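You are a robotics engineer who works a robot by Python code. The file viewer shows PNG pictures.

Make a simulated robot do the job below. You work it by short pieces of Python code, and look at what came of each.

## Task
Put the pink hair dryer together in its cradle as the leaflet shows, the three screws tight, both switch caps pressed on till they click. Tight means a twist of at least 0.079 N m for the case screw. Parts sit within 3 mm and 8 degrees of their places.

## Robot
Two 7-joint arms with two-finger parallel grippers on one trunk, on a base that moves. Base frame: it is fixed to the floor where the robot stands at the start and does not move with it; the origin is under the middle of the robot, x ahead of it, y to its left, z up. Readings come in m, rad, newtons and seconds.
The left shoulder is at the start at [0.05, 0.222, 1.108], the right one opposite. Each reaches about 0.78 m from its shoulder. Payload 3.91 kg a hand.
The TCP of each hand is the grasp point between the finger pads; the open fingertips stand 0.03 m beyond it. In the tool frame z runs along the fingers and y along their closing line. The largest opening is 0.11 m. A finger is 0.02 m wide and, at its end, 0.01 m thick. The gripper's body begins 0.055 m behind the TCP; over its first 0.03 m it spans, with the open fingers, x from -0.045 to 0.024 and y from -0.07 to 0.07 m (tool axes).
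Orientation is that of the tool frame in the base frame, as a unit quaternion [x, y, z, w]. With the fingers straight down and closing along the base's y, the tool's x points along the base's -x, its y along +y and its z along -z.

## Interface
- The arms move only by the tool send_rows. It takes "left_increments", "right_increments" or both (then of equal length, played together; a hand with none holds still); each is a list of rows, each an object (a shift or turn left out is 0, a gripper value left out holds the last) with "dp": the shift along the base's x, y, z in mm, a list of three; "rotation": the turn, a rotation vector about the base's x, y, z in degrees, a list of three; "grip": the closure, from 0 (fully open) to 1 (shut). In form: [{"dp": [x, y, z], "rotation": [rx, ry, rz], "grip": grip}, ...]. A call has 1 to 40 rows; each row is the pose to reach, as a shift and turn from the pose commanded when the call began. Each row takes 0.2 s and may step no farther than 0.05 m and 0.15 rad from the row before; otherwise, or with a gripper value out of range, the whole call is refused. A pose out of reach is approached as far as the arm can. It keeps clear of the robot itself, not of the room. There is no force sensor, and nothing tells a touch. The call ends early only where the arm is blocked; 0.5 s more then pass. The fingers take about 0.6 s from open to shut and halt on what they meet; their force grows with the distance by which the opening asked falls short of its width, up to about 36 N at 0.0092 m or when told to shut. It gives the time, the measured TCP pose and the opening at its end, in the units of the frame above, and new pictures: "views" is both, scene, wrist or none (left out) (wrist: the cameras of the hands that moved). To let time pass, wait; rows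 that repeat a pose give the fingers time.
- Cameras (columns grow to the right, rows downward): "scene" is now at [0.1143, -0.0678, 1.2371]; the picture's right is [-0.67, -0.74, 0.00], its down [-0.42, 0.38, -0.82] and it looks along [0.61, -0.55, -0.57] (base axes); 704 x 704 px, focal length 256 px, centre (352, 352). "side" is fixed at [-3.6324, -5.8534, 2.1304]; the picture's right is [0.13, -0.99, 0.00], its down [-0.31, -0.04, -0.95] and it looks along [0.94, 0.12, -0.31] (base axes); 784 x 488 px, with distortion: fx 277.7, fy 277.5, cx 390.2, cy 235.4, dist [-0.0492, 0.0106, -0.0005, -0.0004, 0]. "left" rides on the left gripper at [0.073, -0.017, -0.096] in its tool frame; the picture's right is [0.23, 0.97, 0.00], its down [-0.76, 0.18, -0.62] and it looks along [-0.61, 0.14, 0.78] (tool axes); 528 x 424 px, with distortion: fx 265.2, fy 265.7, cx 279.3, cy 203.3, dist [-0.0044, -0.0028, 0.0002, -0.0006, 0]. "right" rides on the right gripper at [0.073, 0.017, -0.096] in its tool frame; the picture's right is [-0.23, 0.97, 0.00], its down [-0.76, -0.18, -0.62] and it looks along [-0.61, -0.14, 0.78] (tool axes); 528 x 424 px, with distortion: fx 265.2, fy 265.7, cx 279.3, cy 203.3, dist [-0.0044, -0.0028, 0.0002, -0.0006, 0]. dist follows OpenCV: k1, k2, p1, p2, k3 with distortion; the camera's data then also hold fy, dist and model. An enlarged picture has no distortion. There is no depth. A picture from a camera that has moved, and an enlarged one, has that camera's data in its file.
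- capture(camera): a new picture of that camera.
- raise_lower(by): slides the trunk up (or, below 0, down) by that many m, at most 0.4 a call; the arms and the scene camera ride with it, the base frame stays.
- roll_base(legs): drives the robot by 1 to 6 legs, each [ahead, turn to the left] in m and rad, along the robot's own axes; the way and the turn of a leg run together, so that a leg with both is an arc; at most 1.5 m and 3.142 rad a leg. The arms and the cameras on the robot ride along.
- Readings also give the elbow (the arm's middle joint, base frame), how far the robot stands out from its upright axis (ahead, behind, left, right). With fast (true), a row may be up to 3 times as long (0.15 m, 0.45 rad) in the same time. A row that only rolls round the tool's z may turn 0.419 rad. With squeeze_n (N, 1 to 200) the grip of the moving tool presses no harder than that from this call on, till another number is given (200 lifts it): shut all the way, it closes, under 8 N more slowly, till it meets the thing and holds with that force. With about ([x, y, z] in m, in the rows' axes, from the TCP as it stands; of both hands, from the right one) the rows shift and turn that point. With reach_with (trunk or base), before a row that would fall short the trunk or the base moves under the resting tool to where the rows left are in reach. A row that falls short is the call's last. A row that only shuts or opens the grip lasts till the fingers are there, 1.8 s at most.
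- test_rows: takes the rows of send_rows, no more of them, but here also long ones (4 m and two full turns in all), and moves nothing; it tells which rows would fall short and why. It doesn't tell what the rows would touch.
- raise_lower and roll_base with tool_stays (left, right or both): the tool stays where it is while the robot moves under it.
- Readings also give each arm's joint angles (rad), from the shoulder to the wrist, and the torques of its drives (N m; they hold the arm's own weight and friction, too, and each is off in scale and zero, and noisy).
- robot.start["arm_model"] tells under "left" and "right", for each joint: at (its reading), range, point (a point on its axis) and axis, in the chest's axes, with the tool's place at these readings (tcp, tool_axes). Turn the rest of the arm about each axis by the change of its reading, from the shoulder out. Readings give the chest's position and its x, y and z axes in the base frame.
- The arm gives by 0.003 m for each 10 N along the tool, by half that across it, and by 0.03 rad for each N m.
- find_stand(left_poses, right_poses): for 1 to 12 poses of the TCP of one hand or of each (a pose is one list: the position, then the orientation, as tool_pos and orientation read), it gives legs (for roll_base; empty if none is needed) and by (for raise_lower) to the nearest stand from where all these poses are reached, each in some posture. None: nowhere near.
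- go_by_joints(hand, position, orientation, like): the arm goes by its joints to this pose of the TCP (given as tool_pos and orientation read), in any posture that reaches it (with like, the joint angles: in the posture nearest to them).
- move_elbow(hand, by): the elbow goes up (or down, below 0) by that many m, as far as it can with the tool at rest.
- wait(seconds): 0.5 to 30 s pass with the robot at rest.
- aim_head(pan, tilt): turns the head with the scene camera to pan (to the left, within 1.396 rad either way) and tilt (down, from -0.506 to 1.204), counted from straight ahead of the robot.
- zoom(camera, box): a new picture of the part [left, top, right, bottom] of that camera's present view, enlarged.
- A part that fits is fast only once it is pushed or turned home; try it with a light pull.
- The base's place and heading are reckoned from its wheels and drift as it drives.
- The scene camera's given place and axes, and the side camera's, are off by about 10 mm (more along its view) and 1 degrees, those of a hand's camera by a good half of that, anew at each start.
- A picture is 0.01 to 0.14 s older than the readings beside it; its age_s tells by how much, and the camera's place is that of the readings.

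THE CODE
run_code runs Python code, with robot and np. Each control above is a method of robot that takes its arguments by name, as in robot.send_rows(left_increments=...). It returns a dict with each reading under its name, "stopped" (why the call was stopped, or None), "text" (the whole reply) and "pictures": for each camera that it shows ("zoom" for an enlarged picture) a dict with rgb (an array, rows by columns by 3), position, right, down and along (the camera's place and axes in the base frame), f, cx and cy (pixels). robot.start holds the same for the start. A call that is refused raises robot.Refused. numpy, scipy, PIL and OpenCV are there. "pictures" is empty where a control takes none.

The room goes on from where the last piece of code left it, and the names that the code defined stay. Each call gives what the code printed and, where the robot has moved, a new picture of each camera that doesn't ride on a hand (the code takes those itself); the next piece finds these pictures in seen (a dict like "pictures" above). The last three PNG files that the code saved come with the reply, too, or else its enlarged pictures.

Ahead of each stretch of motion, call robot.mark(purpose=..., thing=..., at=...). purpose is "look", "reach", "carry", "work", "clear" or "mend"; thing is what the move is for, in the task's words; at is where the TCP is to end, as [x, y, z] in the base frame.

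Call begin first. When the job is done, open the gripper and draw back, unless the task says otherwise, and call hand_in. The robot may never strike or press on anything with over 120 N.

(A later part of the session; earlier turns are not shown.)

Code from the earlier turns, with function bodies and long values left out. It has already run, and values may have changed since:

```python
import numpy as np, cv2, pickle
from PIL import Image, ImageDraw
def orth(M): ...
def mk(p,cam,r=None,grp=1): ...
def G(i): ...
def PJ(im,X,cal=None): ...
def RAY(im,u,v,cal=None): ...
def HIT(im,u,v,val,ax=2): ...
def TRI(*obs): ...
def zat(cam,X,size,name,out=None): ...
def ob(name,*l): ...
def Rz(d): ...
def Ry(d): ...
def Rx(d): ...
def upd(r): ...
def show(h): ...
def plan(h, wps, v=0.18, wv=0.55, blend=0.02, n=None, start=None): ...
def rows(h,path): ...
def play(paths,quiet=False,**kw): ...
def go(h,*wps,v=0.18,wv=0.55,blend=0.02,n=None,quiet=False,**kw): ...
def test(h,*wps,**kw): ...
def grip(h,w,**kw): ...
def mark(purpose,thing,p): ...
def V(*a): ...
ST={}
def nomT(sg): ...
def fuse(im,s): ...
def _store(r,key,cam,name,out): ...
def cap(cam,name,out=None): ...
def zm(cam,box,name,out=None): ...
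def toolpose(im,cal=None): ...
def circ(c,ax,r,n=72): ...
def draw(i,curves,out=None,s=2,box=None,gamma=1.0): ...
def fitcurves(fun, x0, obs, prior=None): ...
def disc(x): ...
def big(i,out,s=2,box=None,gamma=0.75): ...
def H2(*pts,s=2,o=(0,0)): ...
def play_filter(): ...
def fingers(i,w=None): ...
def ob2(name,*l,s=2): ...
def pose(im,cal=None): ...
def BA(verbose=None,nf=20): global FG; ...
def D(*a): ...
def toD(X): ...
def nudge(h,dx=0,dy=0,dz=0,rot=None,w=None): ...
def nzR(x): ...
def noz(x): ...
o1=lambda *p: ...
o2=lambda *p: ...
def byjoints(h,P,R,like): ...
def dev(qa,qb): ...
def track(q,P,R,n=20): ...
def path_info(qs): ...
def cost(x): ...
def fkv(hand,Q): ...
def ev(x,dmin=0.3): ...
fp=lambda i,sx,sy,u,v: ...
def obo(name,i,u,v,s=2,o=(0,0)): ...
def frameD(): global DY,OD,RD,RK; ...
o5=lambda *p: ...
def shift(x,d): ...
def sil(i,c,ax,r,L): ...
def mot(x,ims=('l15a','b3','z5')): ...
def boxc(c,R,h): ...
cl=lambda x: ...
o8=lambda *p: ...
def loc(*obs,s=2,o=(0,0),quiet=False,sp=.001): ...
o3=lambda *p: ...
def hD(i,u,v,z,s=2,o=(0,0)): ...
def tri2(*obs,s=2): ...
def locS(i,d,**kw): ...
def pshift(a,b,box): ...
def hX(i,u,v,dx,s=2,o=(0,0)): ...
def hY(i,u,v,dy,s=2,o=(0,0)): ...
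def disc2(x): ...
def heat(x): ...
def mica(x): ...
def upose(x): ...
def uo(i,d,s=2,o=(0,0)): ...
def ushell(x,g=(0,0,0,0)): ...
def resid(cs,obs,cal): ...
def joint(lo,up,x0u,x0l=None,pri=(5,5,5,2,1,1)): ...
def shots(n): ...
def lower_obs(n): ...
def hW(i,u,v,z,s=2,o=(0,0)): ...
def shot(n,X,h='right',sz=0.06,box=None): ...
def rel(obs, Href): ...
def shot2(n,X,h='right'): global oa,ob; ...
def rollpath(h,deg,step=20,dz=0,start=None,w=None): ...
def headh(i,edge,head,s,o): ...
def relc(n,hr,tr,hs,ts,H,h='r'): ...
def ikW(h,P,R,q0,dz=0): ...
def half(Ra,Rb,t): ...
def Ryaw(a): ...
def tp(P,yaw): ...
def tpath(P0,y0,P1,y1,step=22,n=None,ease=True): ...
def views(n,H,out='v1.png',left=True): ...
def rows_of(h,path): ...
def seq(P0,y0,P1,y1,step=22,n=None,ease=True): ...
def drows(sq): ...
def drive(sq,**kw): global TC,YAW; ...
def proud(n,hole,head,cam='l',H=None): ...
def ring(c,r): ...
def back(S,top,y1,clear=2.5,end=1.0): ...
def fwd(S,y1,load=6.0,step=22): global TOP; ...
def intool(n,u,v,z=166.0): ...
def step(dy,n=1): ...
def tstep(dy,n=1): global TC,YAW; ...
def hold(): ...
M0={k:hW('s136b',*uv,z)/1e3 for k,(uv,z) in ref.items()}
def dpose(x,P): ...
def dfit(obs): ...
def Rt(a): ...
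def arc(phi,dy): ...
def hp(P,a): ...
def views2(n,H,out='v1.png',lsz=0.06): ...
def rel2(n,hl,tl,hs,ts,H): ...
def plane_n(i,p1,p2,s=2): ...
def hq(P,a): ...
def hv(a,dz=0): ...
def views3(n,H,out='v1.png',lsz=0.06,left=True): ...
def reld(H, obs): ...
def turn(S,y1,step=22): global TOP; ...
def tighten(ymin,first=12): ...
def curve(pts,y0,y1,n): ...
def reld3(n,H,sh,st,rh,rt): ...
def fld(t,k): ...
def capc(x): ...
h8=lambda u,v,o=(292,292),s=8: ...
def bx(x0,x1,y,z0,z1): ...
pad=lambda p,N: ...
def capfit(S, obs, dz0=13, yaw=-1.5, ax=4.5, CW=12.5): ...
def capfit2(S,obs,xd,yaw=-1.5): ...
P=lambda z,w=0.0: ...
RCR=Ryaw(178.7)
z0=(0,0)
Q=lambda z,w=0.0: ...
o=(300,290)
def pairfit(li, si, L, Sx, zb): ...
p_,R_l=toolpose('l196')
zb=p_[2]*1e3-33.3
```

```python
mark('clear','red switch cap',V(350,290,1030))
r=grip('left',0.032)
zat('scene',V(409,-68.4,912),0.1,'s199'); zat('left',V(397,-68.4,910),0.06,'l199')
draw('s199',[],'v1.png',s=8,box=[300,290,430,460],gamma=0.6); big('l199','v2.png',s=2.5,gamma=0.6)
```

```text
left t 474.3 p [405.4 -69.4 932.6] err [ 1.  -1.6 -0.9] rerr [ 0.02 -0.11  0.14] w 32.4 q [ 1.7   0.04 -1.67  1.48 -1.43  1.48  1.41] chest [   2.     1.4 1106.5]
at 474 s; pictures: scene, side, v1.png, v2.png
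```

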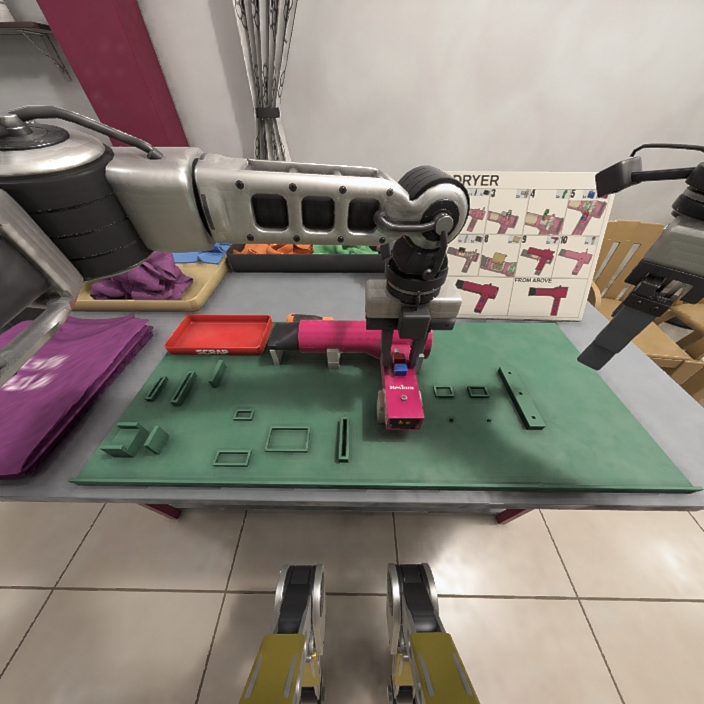

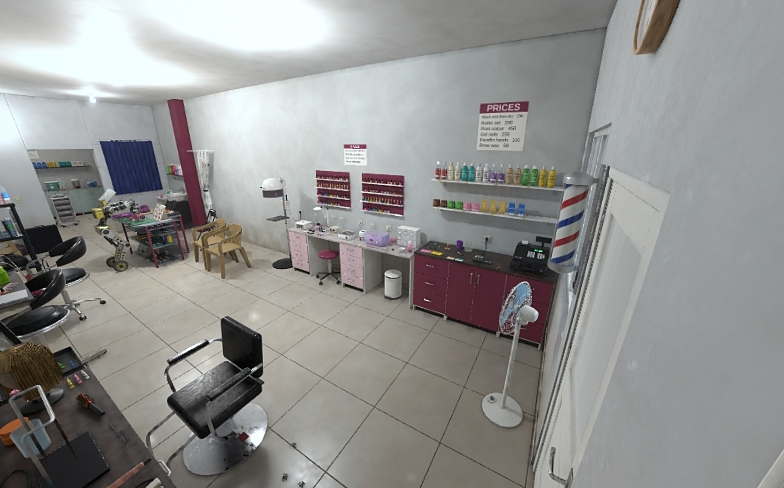

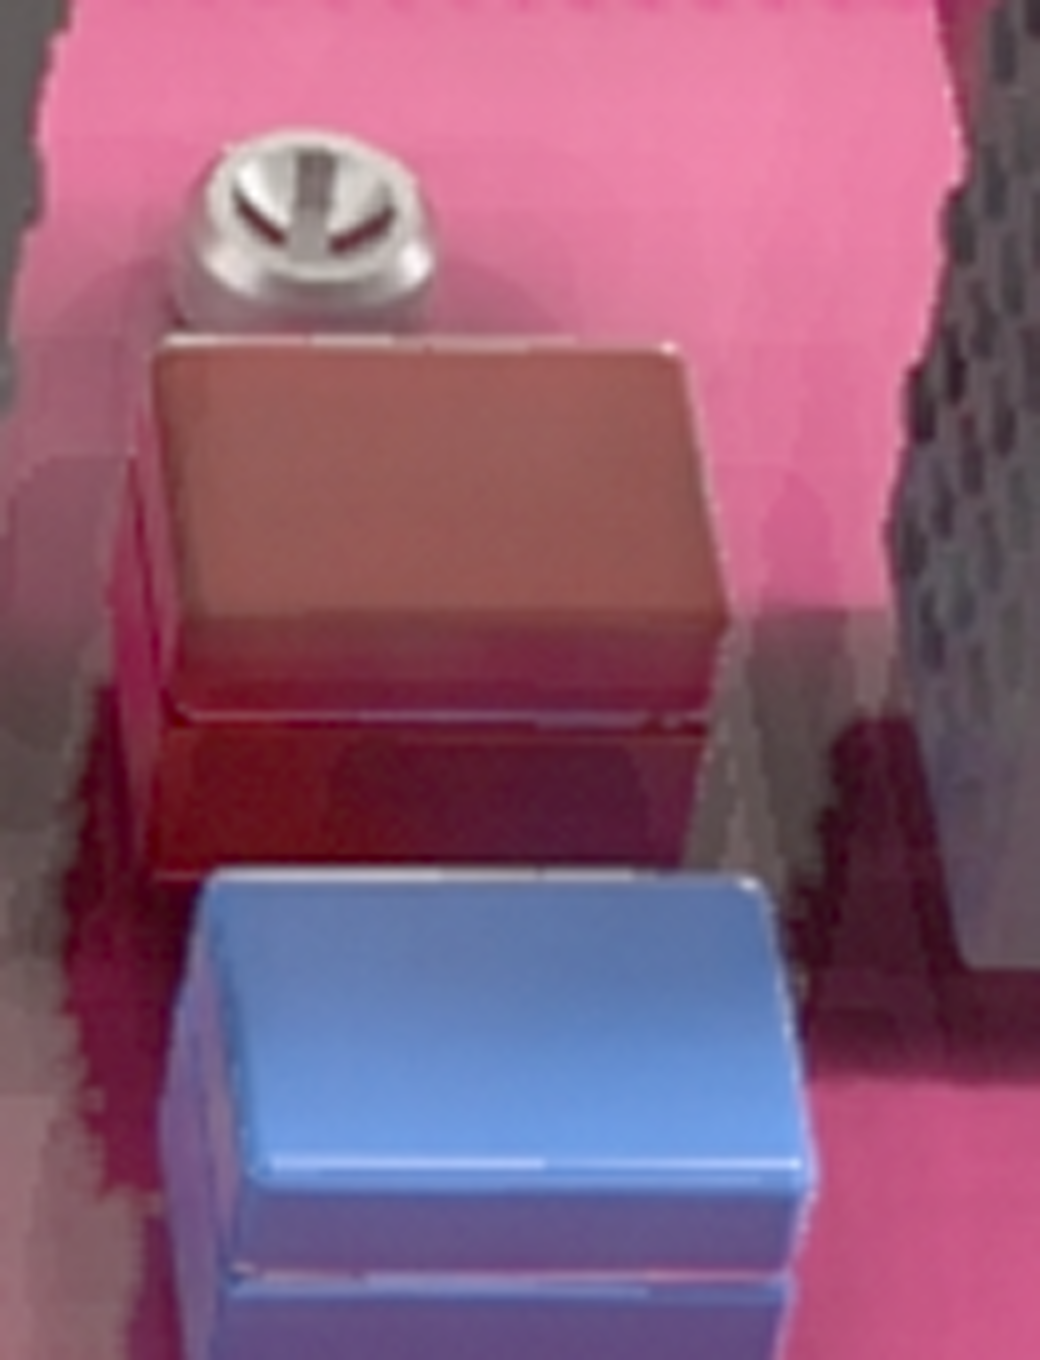

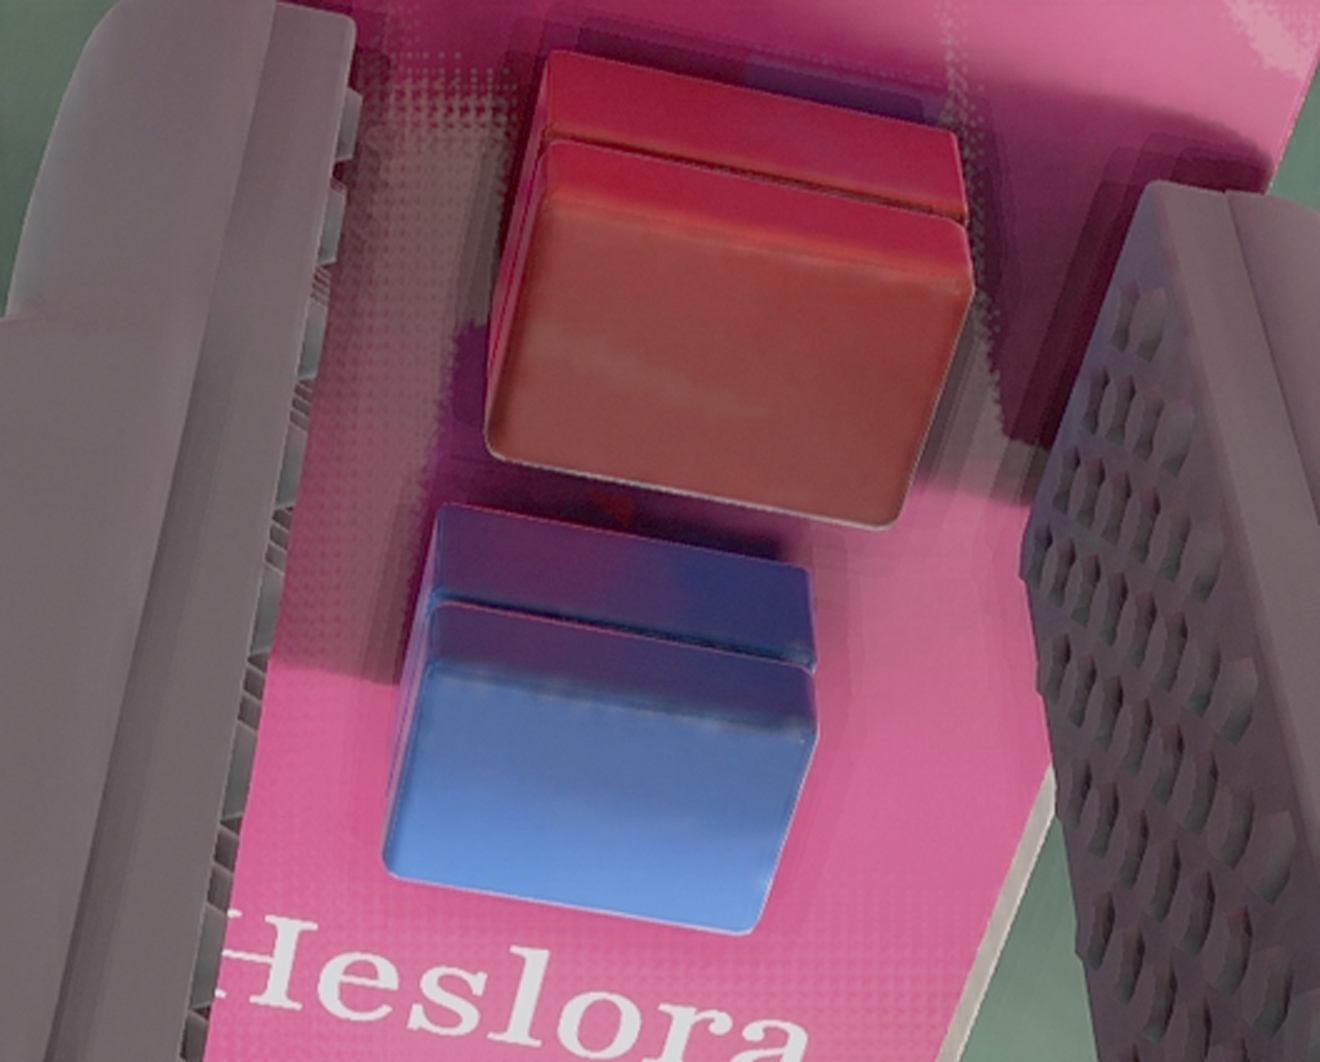

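```python
pairfit('l199','s199',[(0,(750,89),(630,537),2.5,z0),(7.5,(760,179),(630,636),2.5,z0),(12.5,(700,495),(570,907),2.5,z0)],[(12.5,(420,343),(490,874),8,o),(7.5,(450,718),(520,1274),8,o)],zb)
pl=plan('left',[(V(404.4,-67,978),RCR,0.035),(V(385,60,1020),Ryaw(165),0.07),(V(350,290,1030),Ryaw(140),0.11)],v=0.19)
t=robot.test_rows(left_increments=rows_of('left',pl))['text']; print(t)
if 'every row' in t:
    r=play({'left':pl})
    zm('scene',[255,275,455,445],'s200'); big('s200','v1.png',s=2,gamma=0.8)
    zm('scene',[340,305,465,430],'s200b'); big('s200b','v2.png',s=2,gamma=0.8)
    zm('scene',[400,165,625,330],'s200l'); big('s200l','v3.png',s=2,gamma=1)
```

```text
l199 0 [413.7 -69.1 900.7] [390.1 -68.4 900.7] 23.58 -0.67
l199 7.5 [413.5 -69.3 908.2] [389.9 -68.5 908.2] 23.64 -0.72
l199 12.5 [401.2 -69.3 913.2] [377.7 -68.  913.2] 23.55 -0.86
s199 12.5 [415.3 -69.3 912.2] [391.8 -68.3 912.2] 23.5 0.88
s199 7.5 [403.  -69.2 907.2] [379.4 -68.2 907.2] 23.59 0.83
pitch 23.57, blue higher by 0.03
every row is in reach
left t 477.4 p [ 350.8  291.  1030.8] err [0.8 1.  0.8] rerr [ 0.23 -0.03  0.07] w 108.8 q [ 1.81  1.22 -1.43  2.09 -1.31  1.84  0.21] chest [   0.5    0.9 1106.8]
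at 477 s; pictures: scene, side, v1.png, v2.png, v3.png
```

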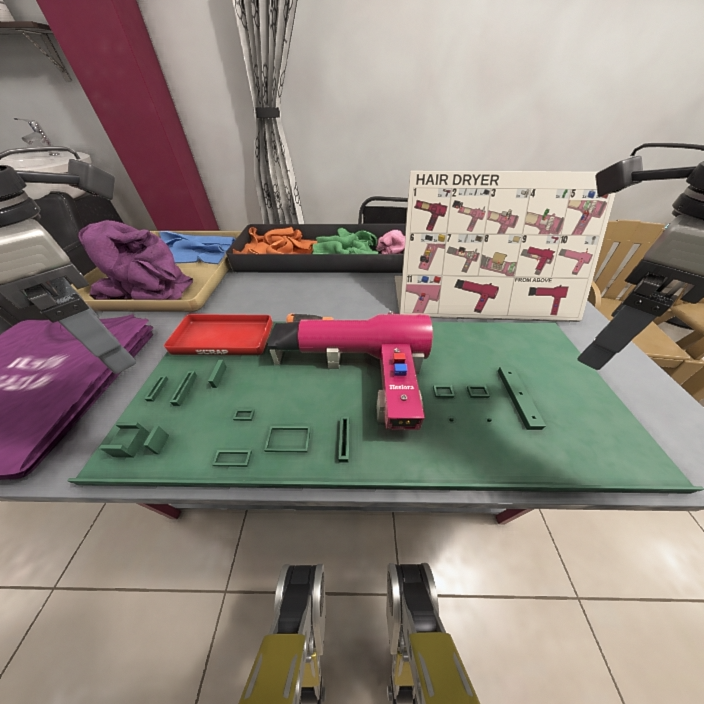

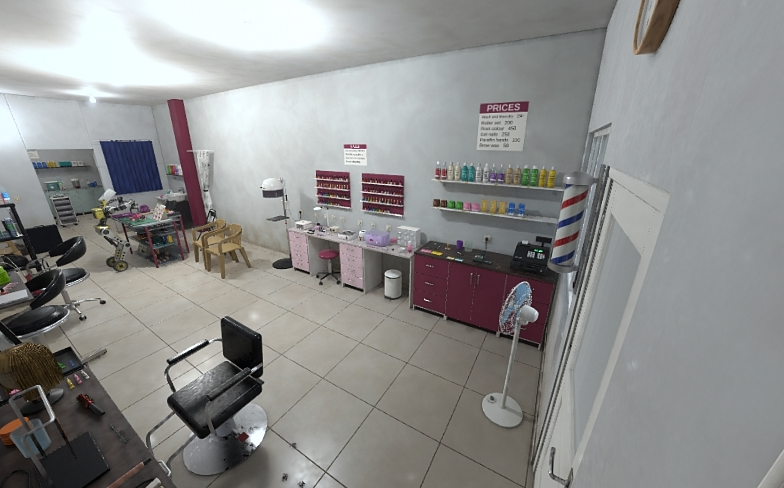

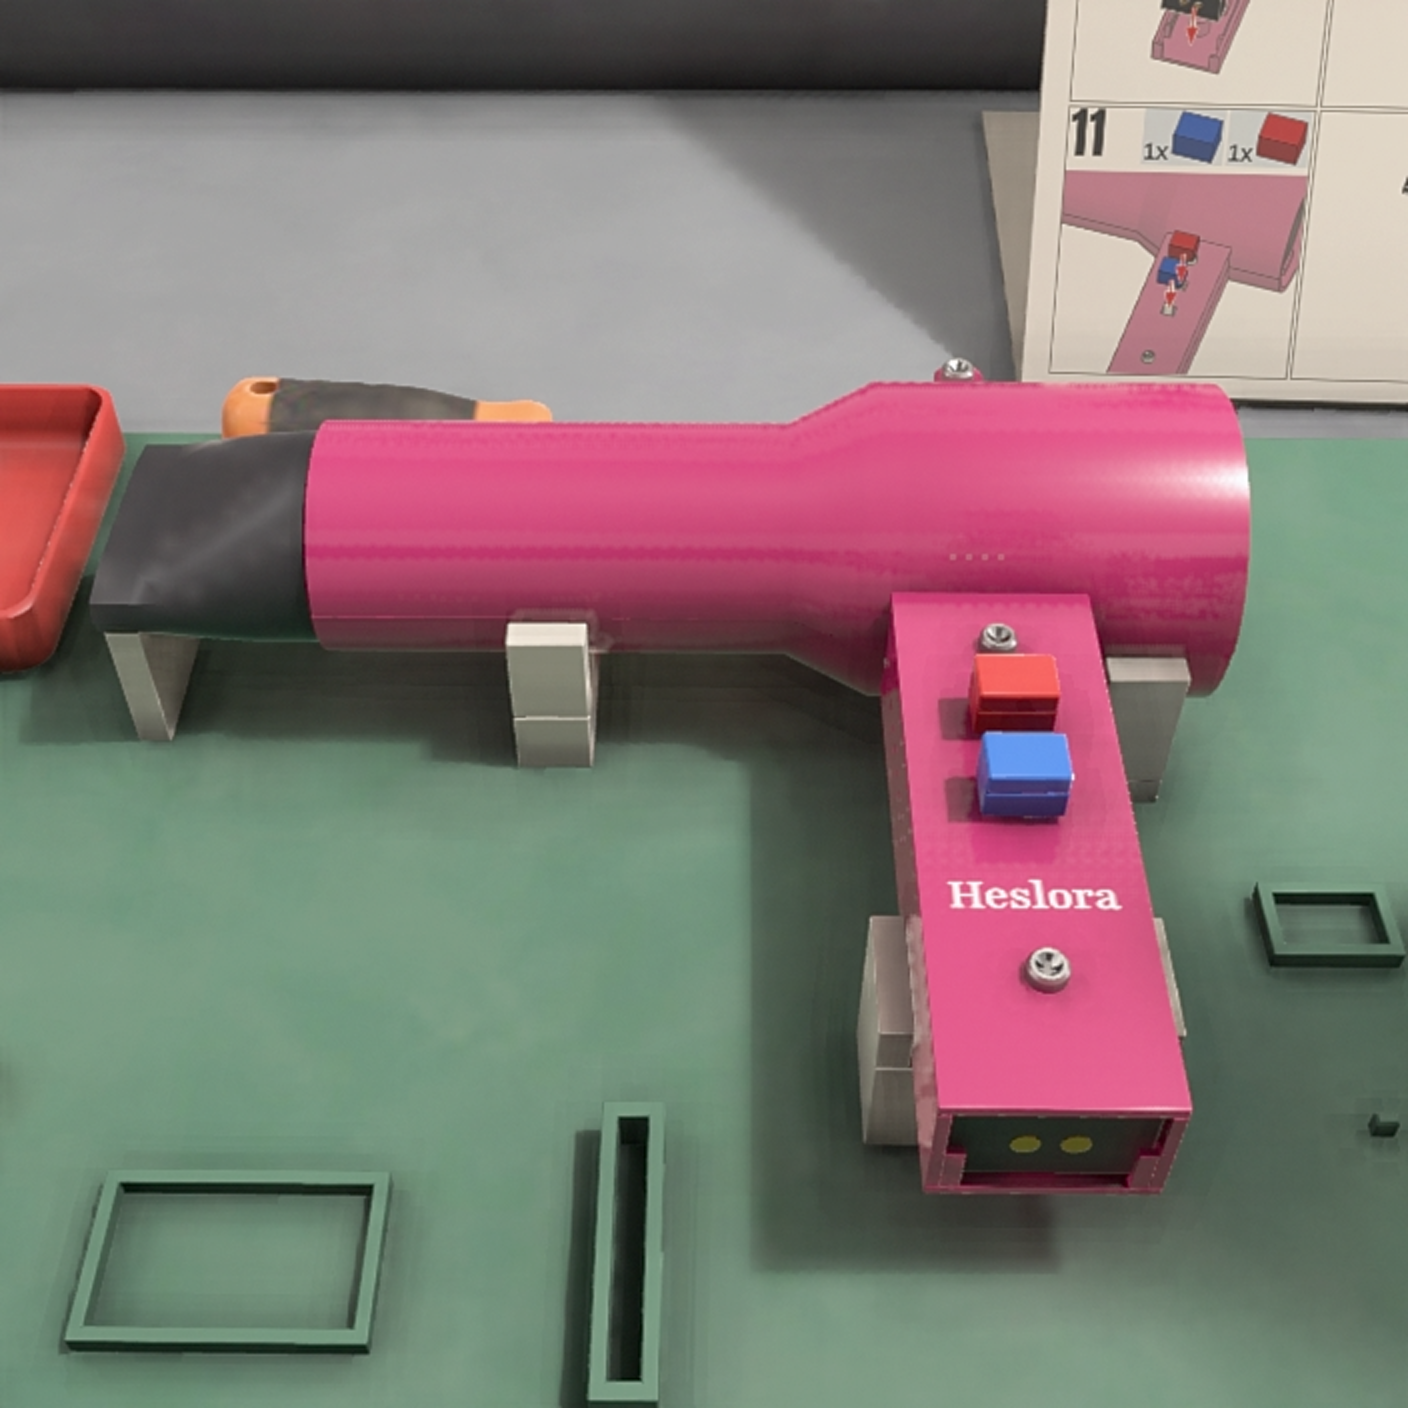

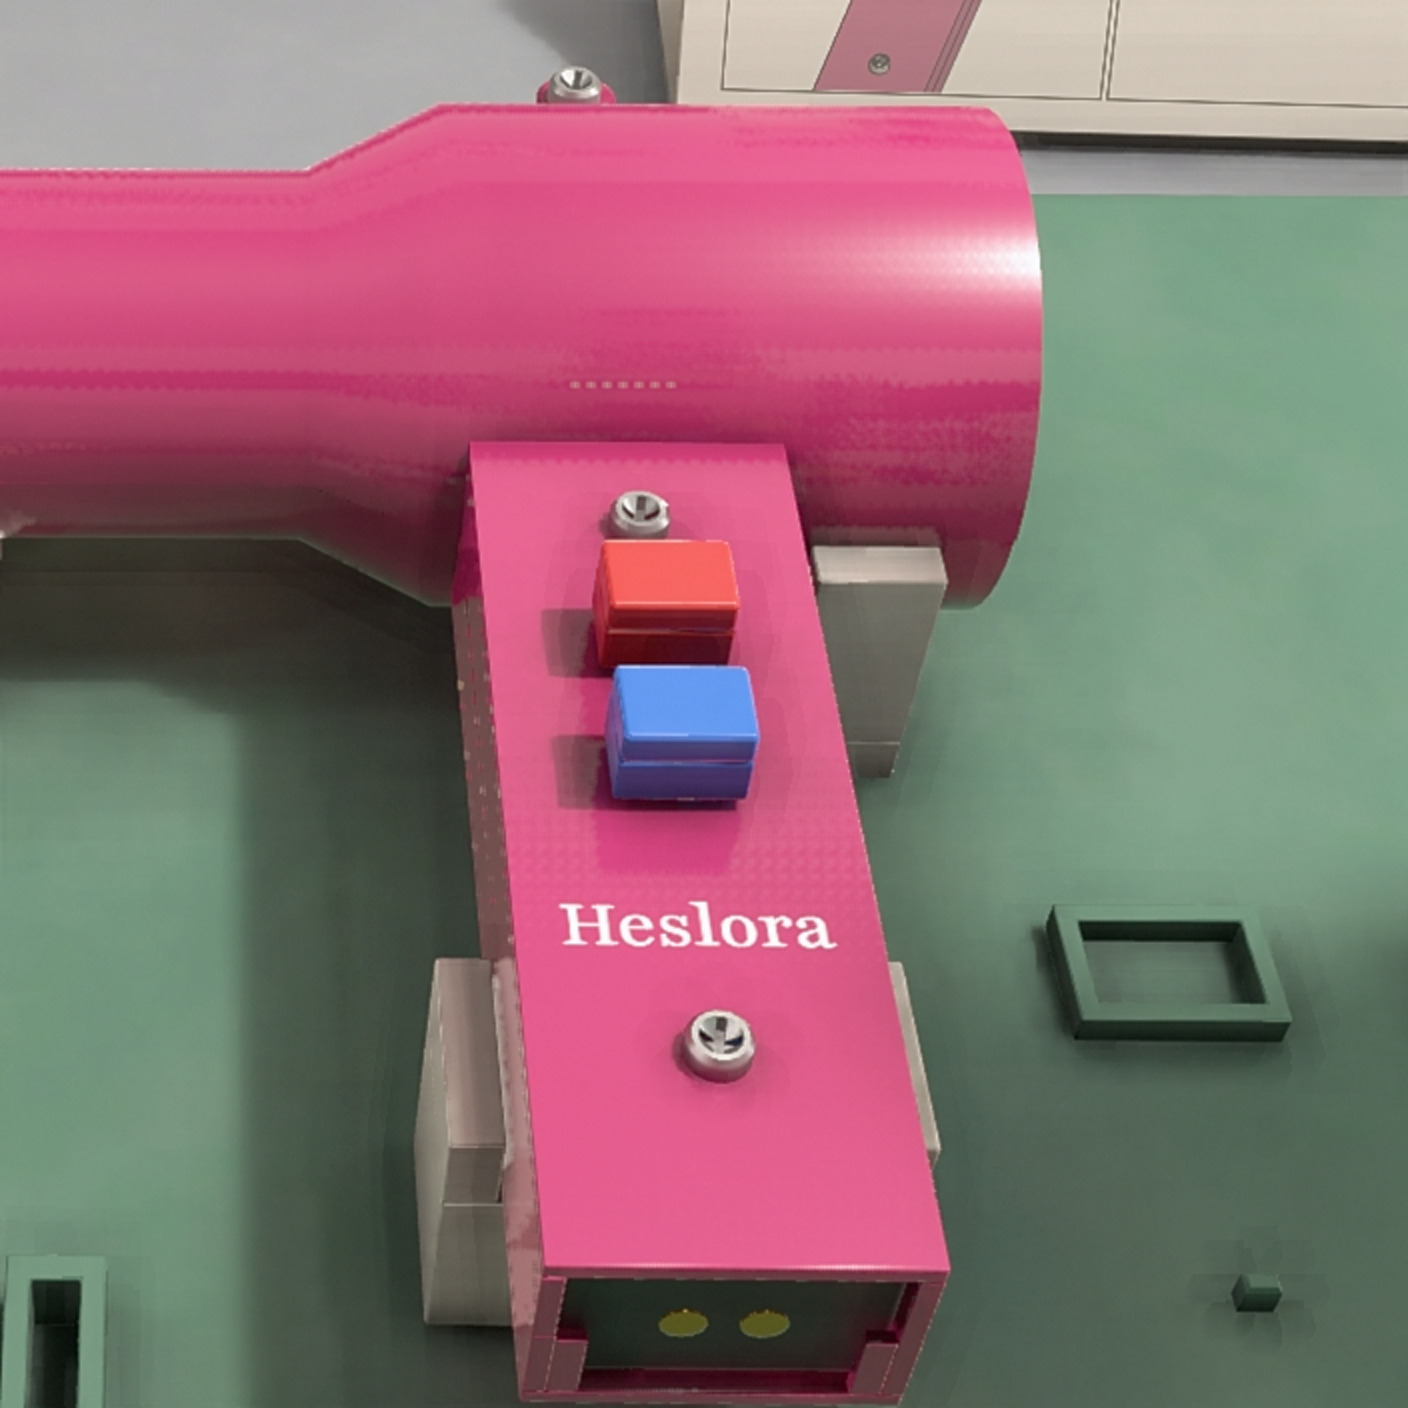

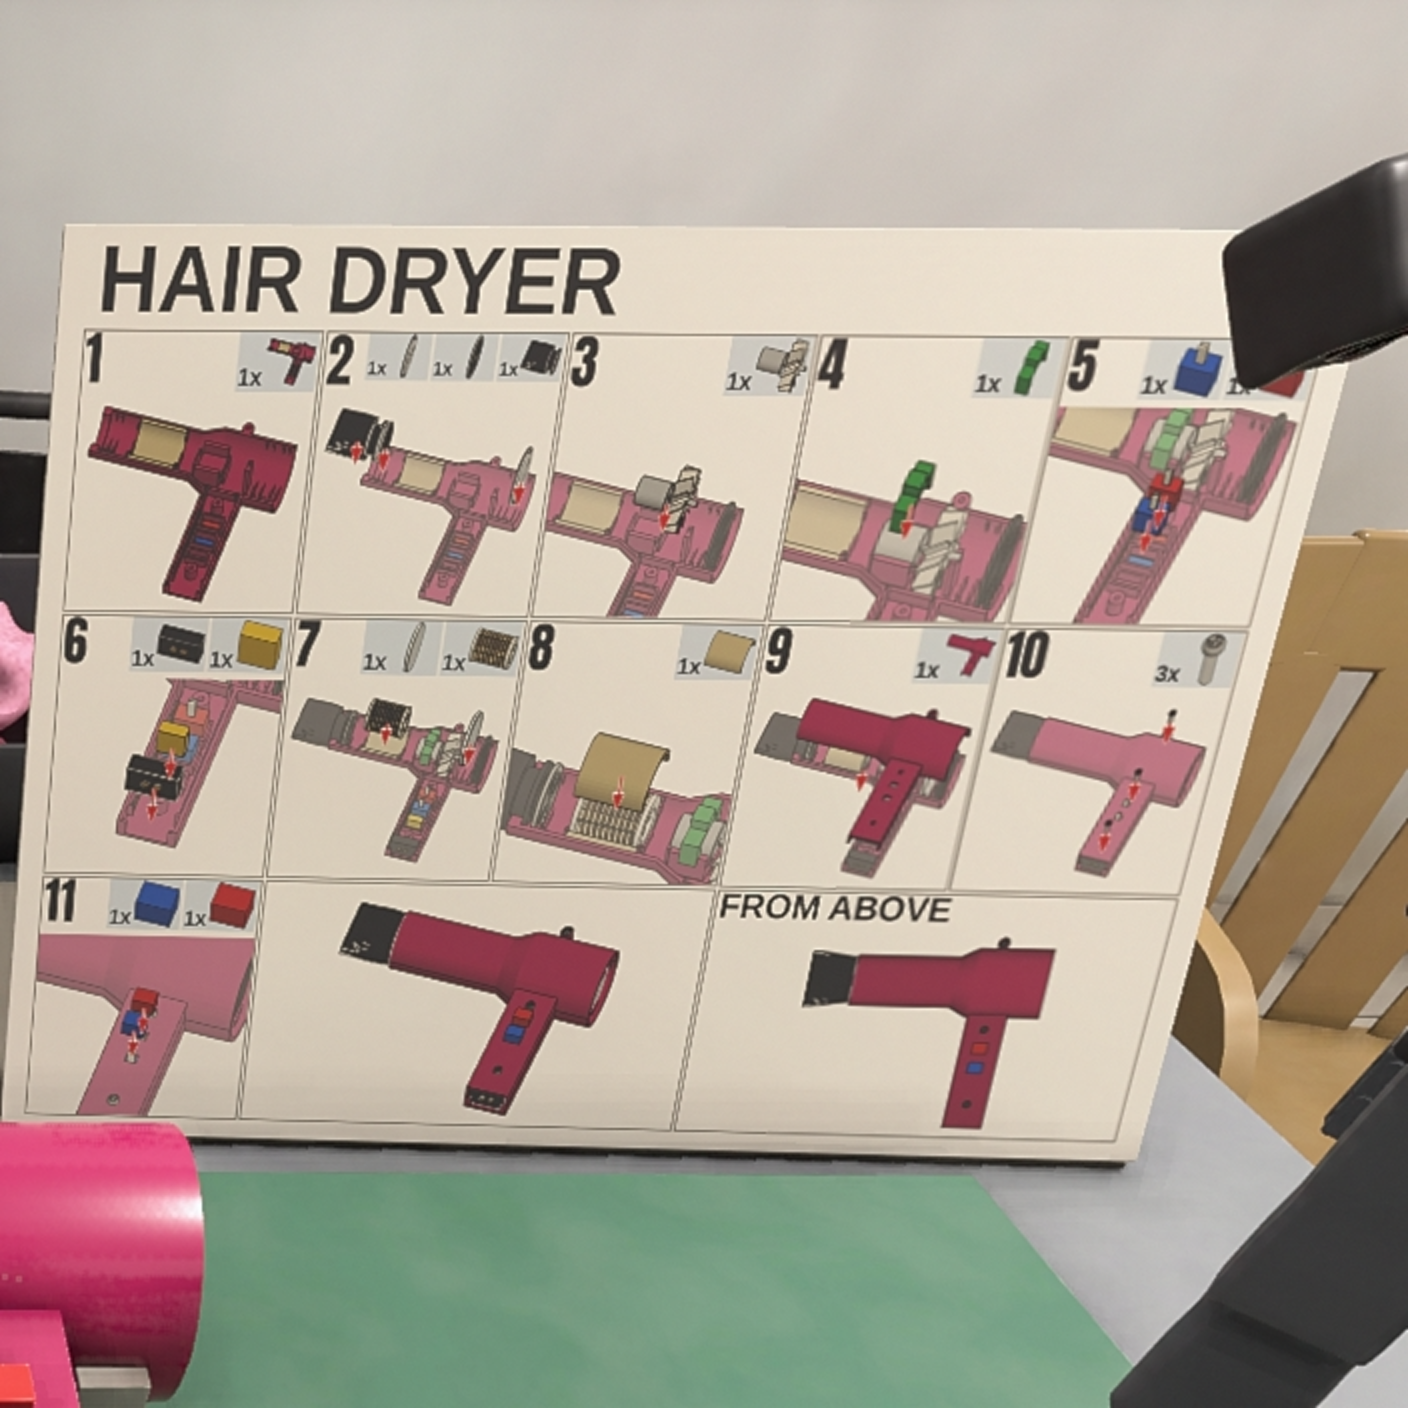

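```python
for k,uv,z in [('h4',(718,1032),901.5),('h1',(640,508),901.6),('ear',(574,80),901.7),('el',(545,1267),897.4),('er',(949,1270),897.4),('rl',(471,443),897.4)]:
    print(k,(hW('s200b',*uv,z)-M0[k]*1e3)[:2].round(1))
T=[draw('s200b',[],None,s=10,box=[u-24,v-22,u+24,v+26],gamma=0.8) for u,v in [(359,519),(320,256),(287,42)]]
Image.fromarray(np.hstack(T)).save('v1.png')
draw('r180',[],'v2.png',s=8,box=[240,195,345,285],gamma=0.5)
cap('scene','s201'); print(ST['left']['w'],ST['right']['w'])
```

```text
h4 [0.8 0.3]
h1 [-1.  -0.2]
ear [-1.2 -0.2]
el [-1.3  0.2]
er [-1.   0.2]
rl [-1.3 -0.3]
0.1088 0.1078
at 477 s; pictures: v1.png, v2.png
```

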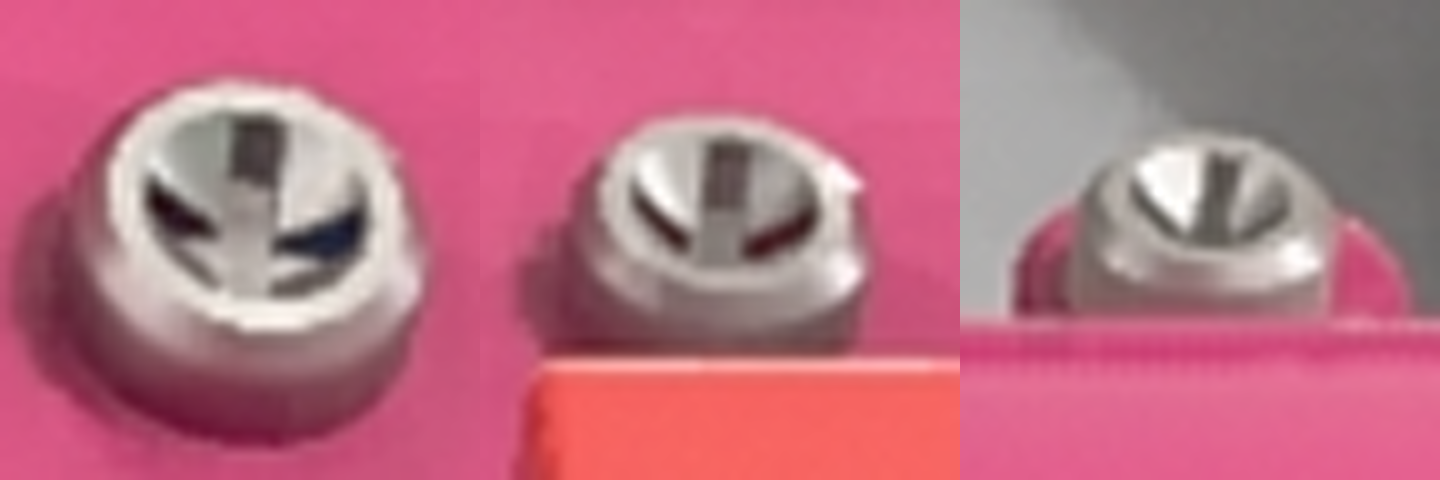

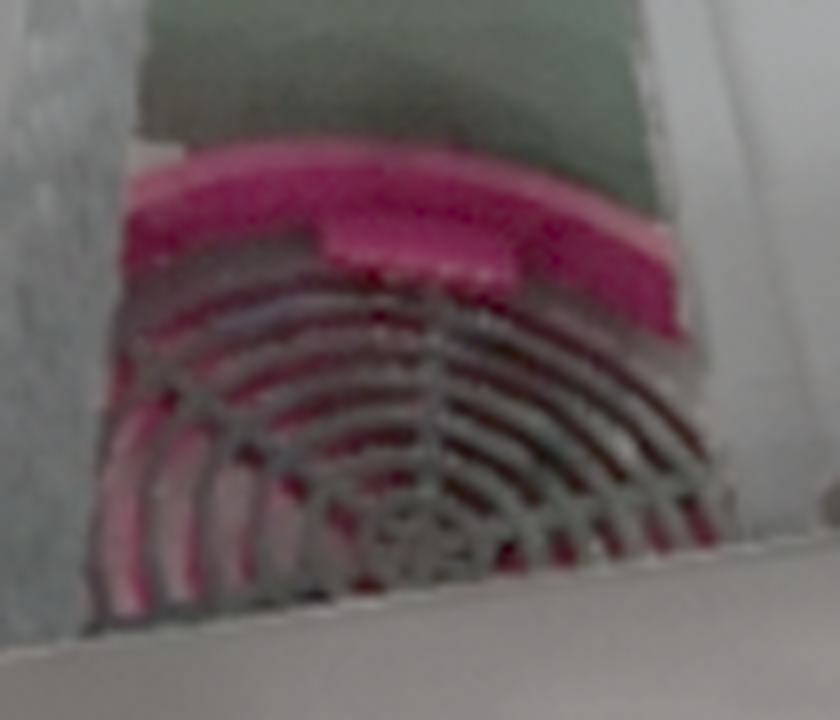

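Request:
hand_in()

```text
Handed in.
```

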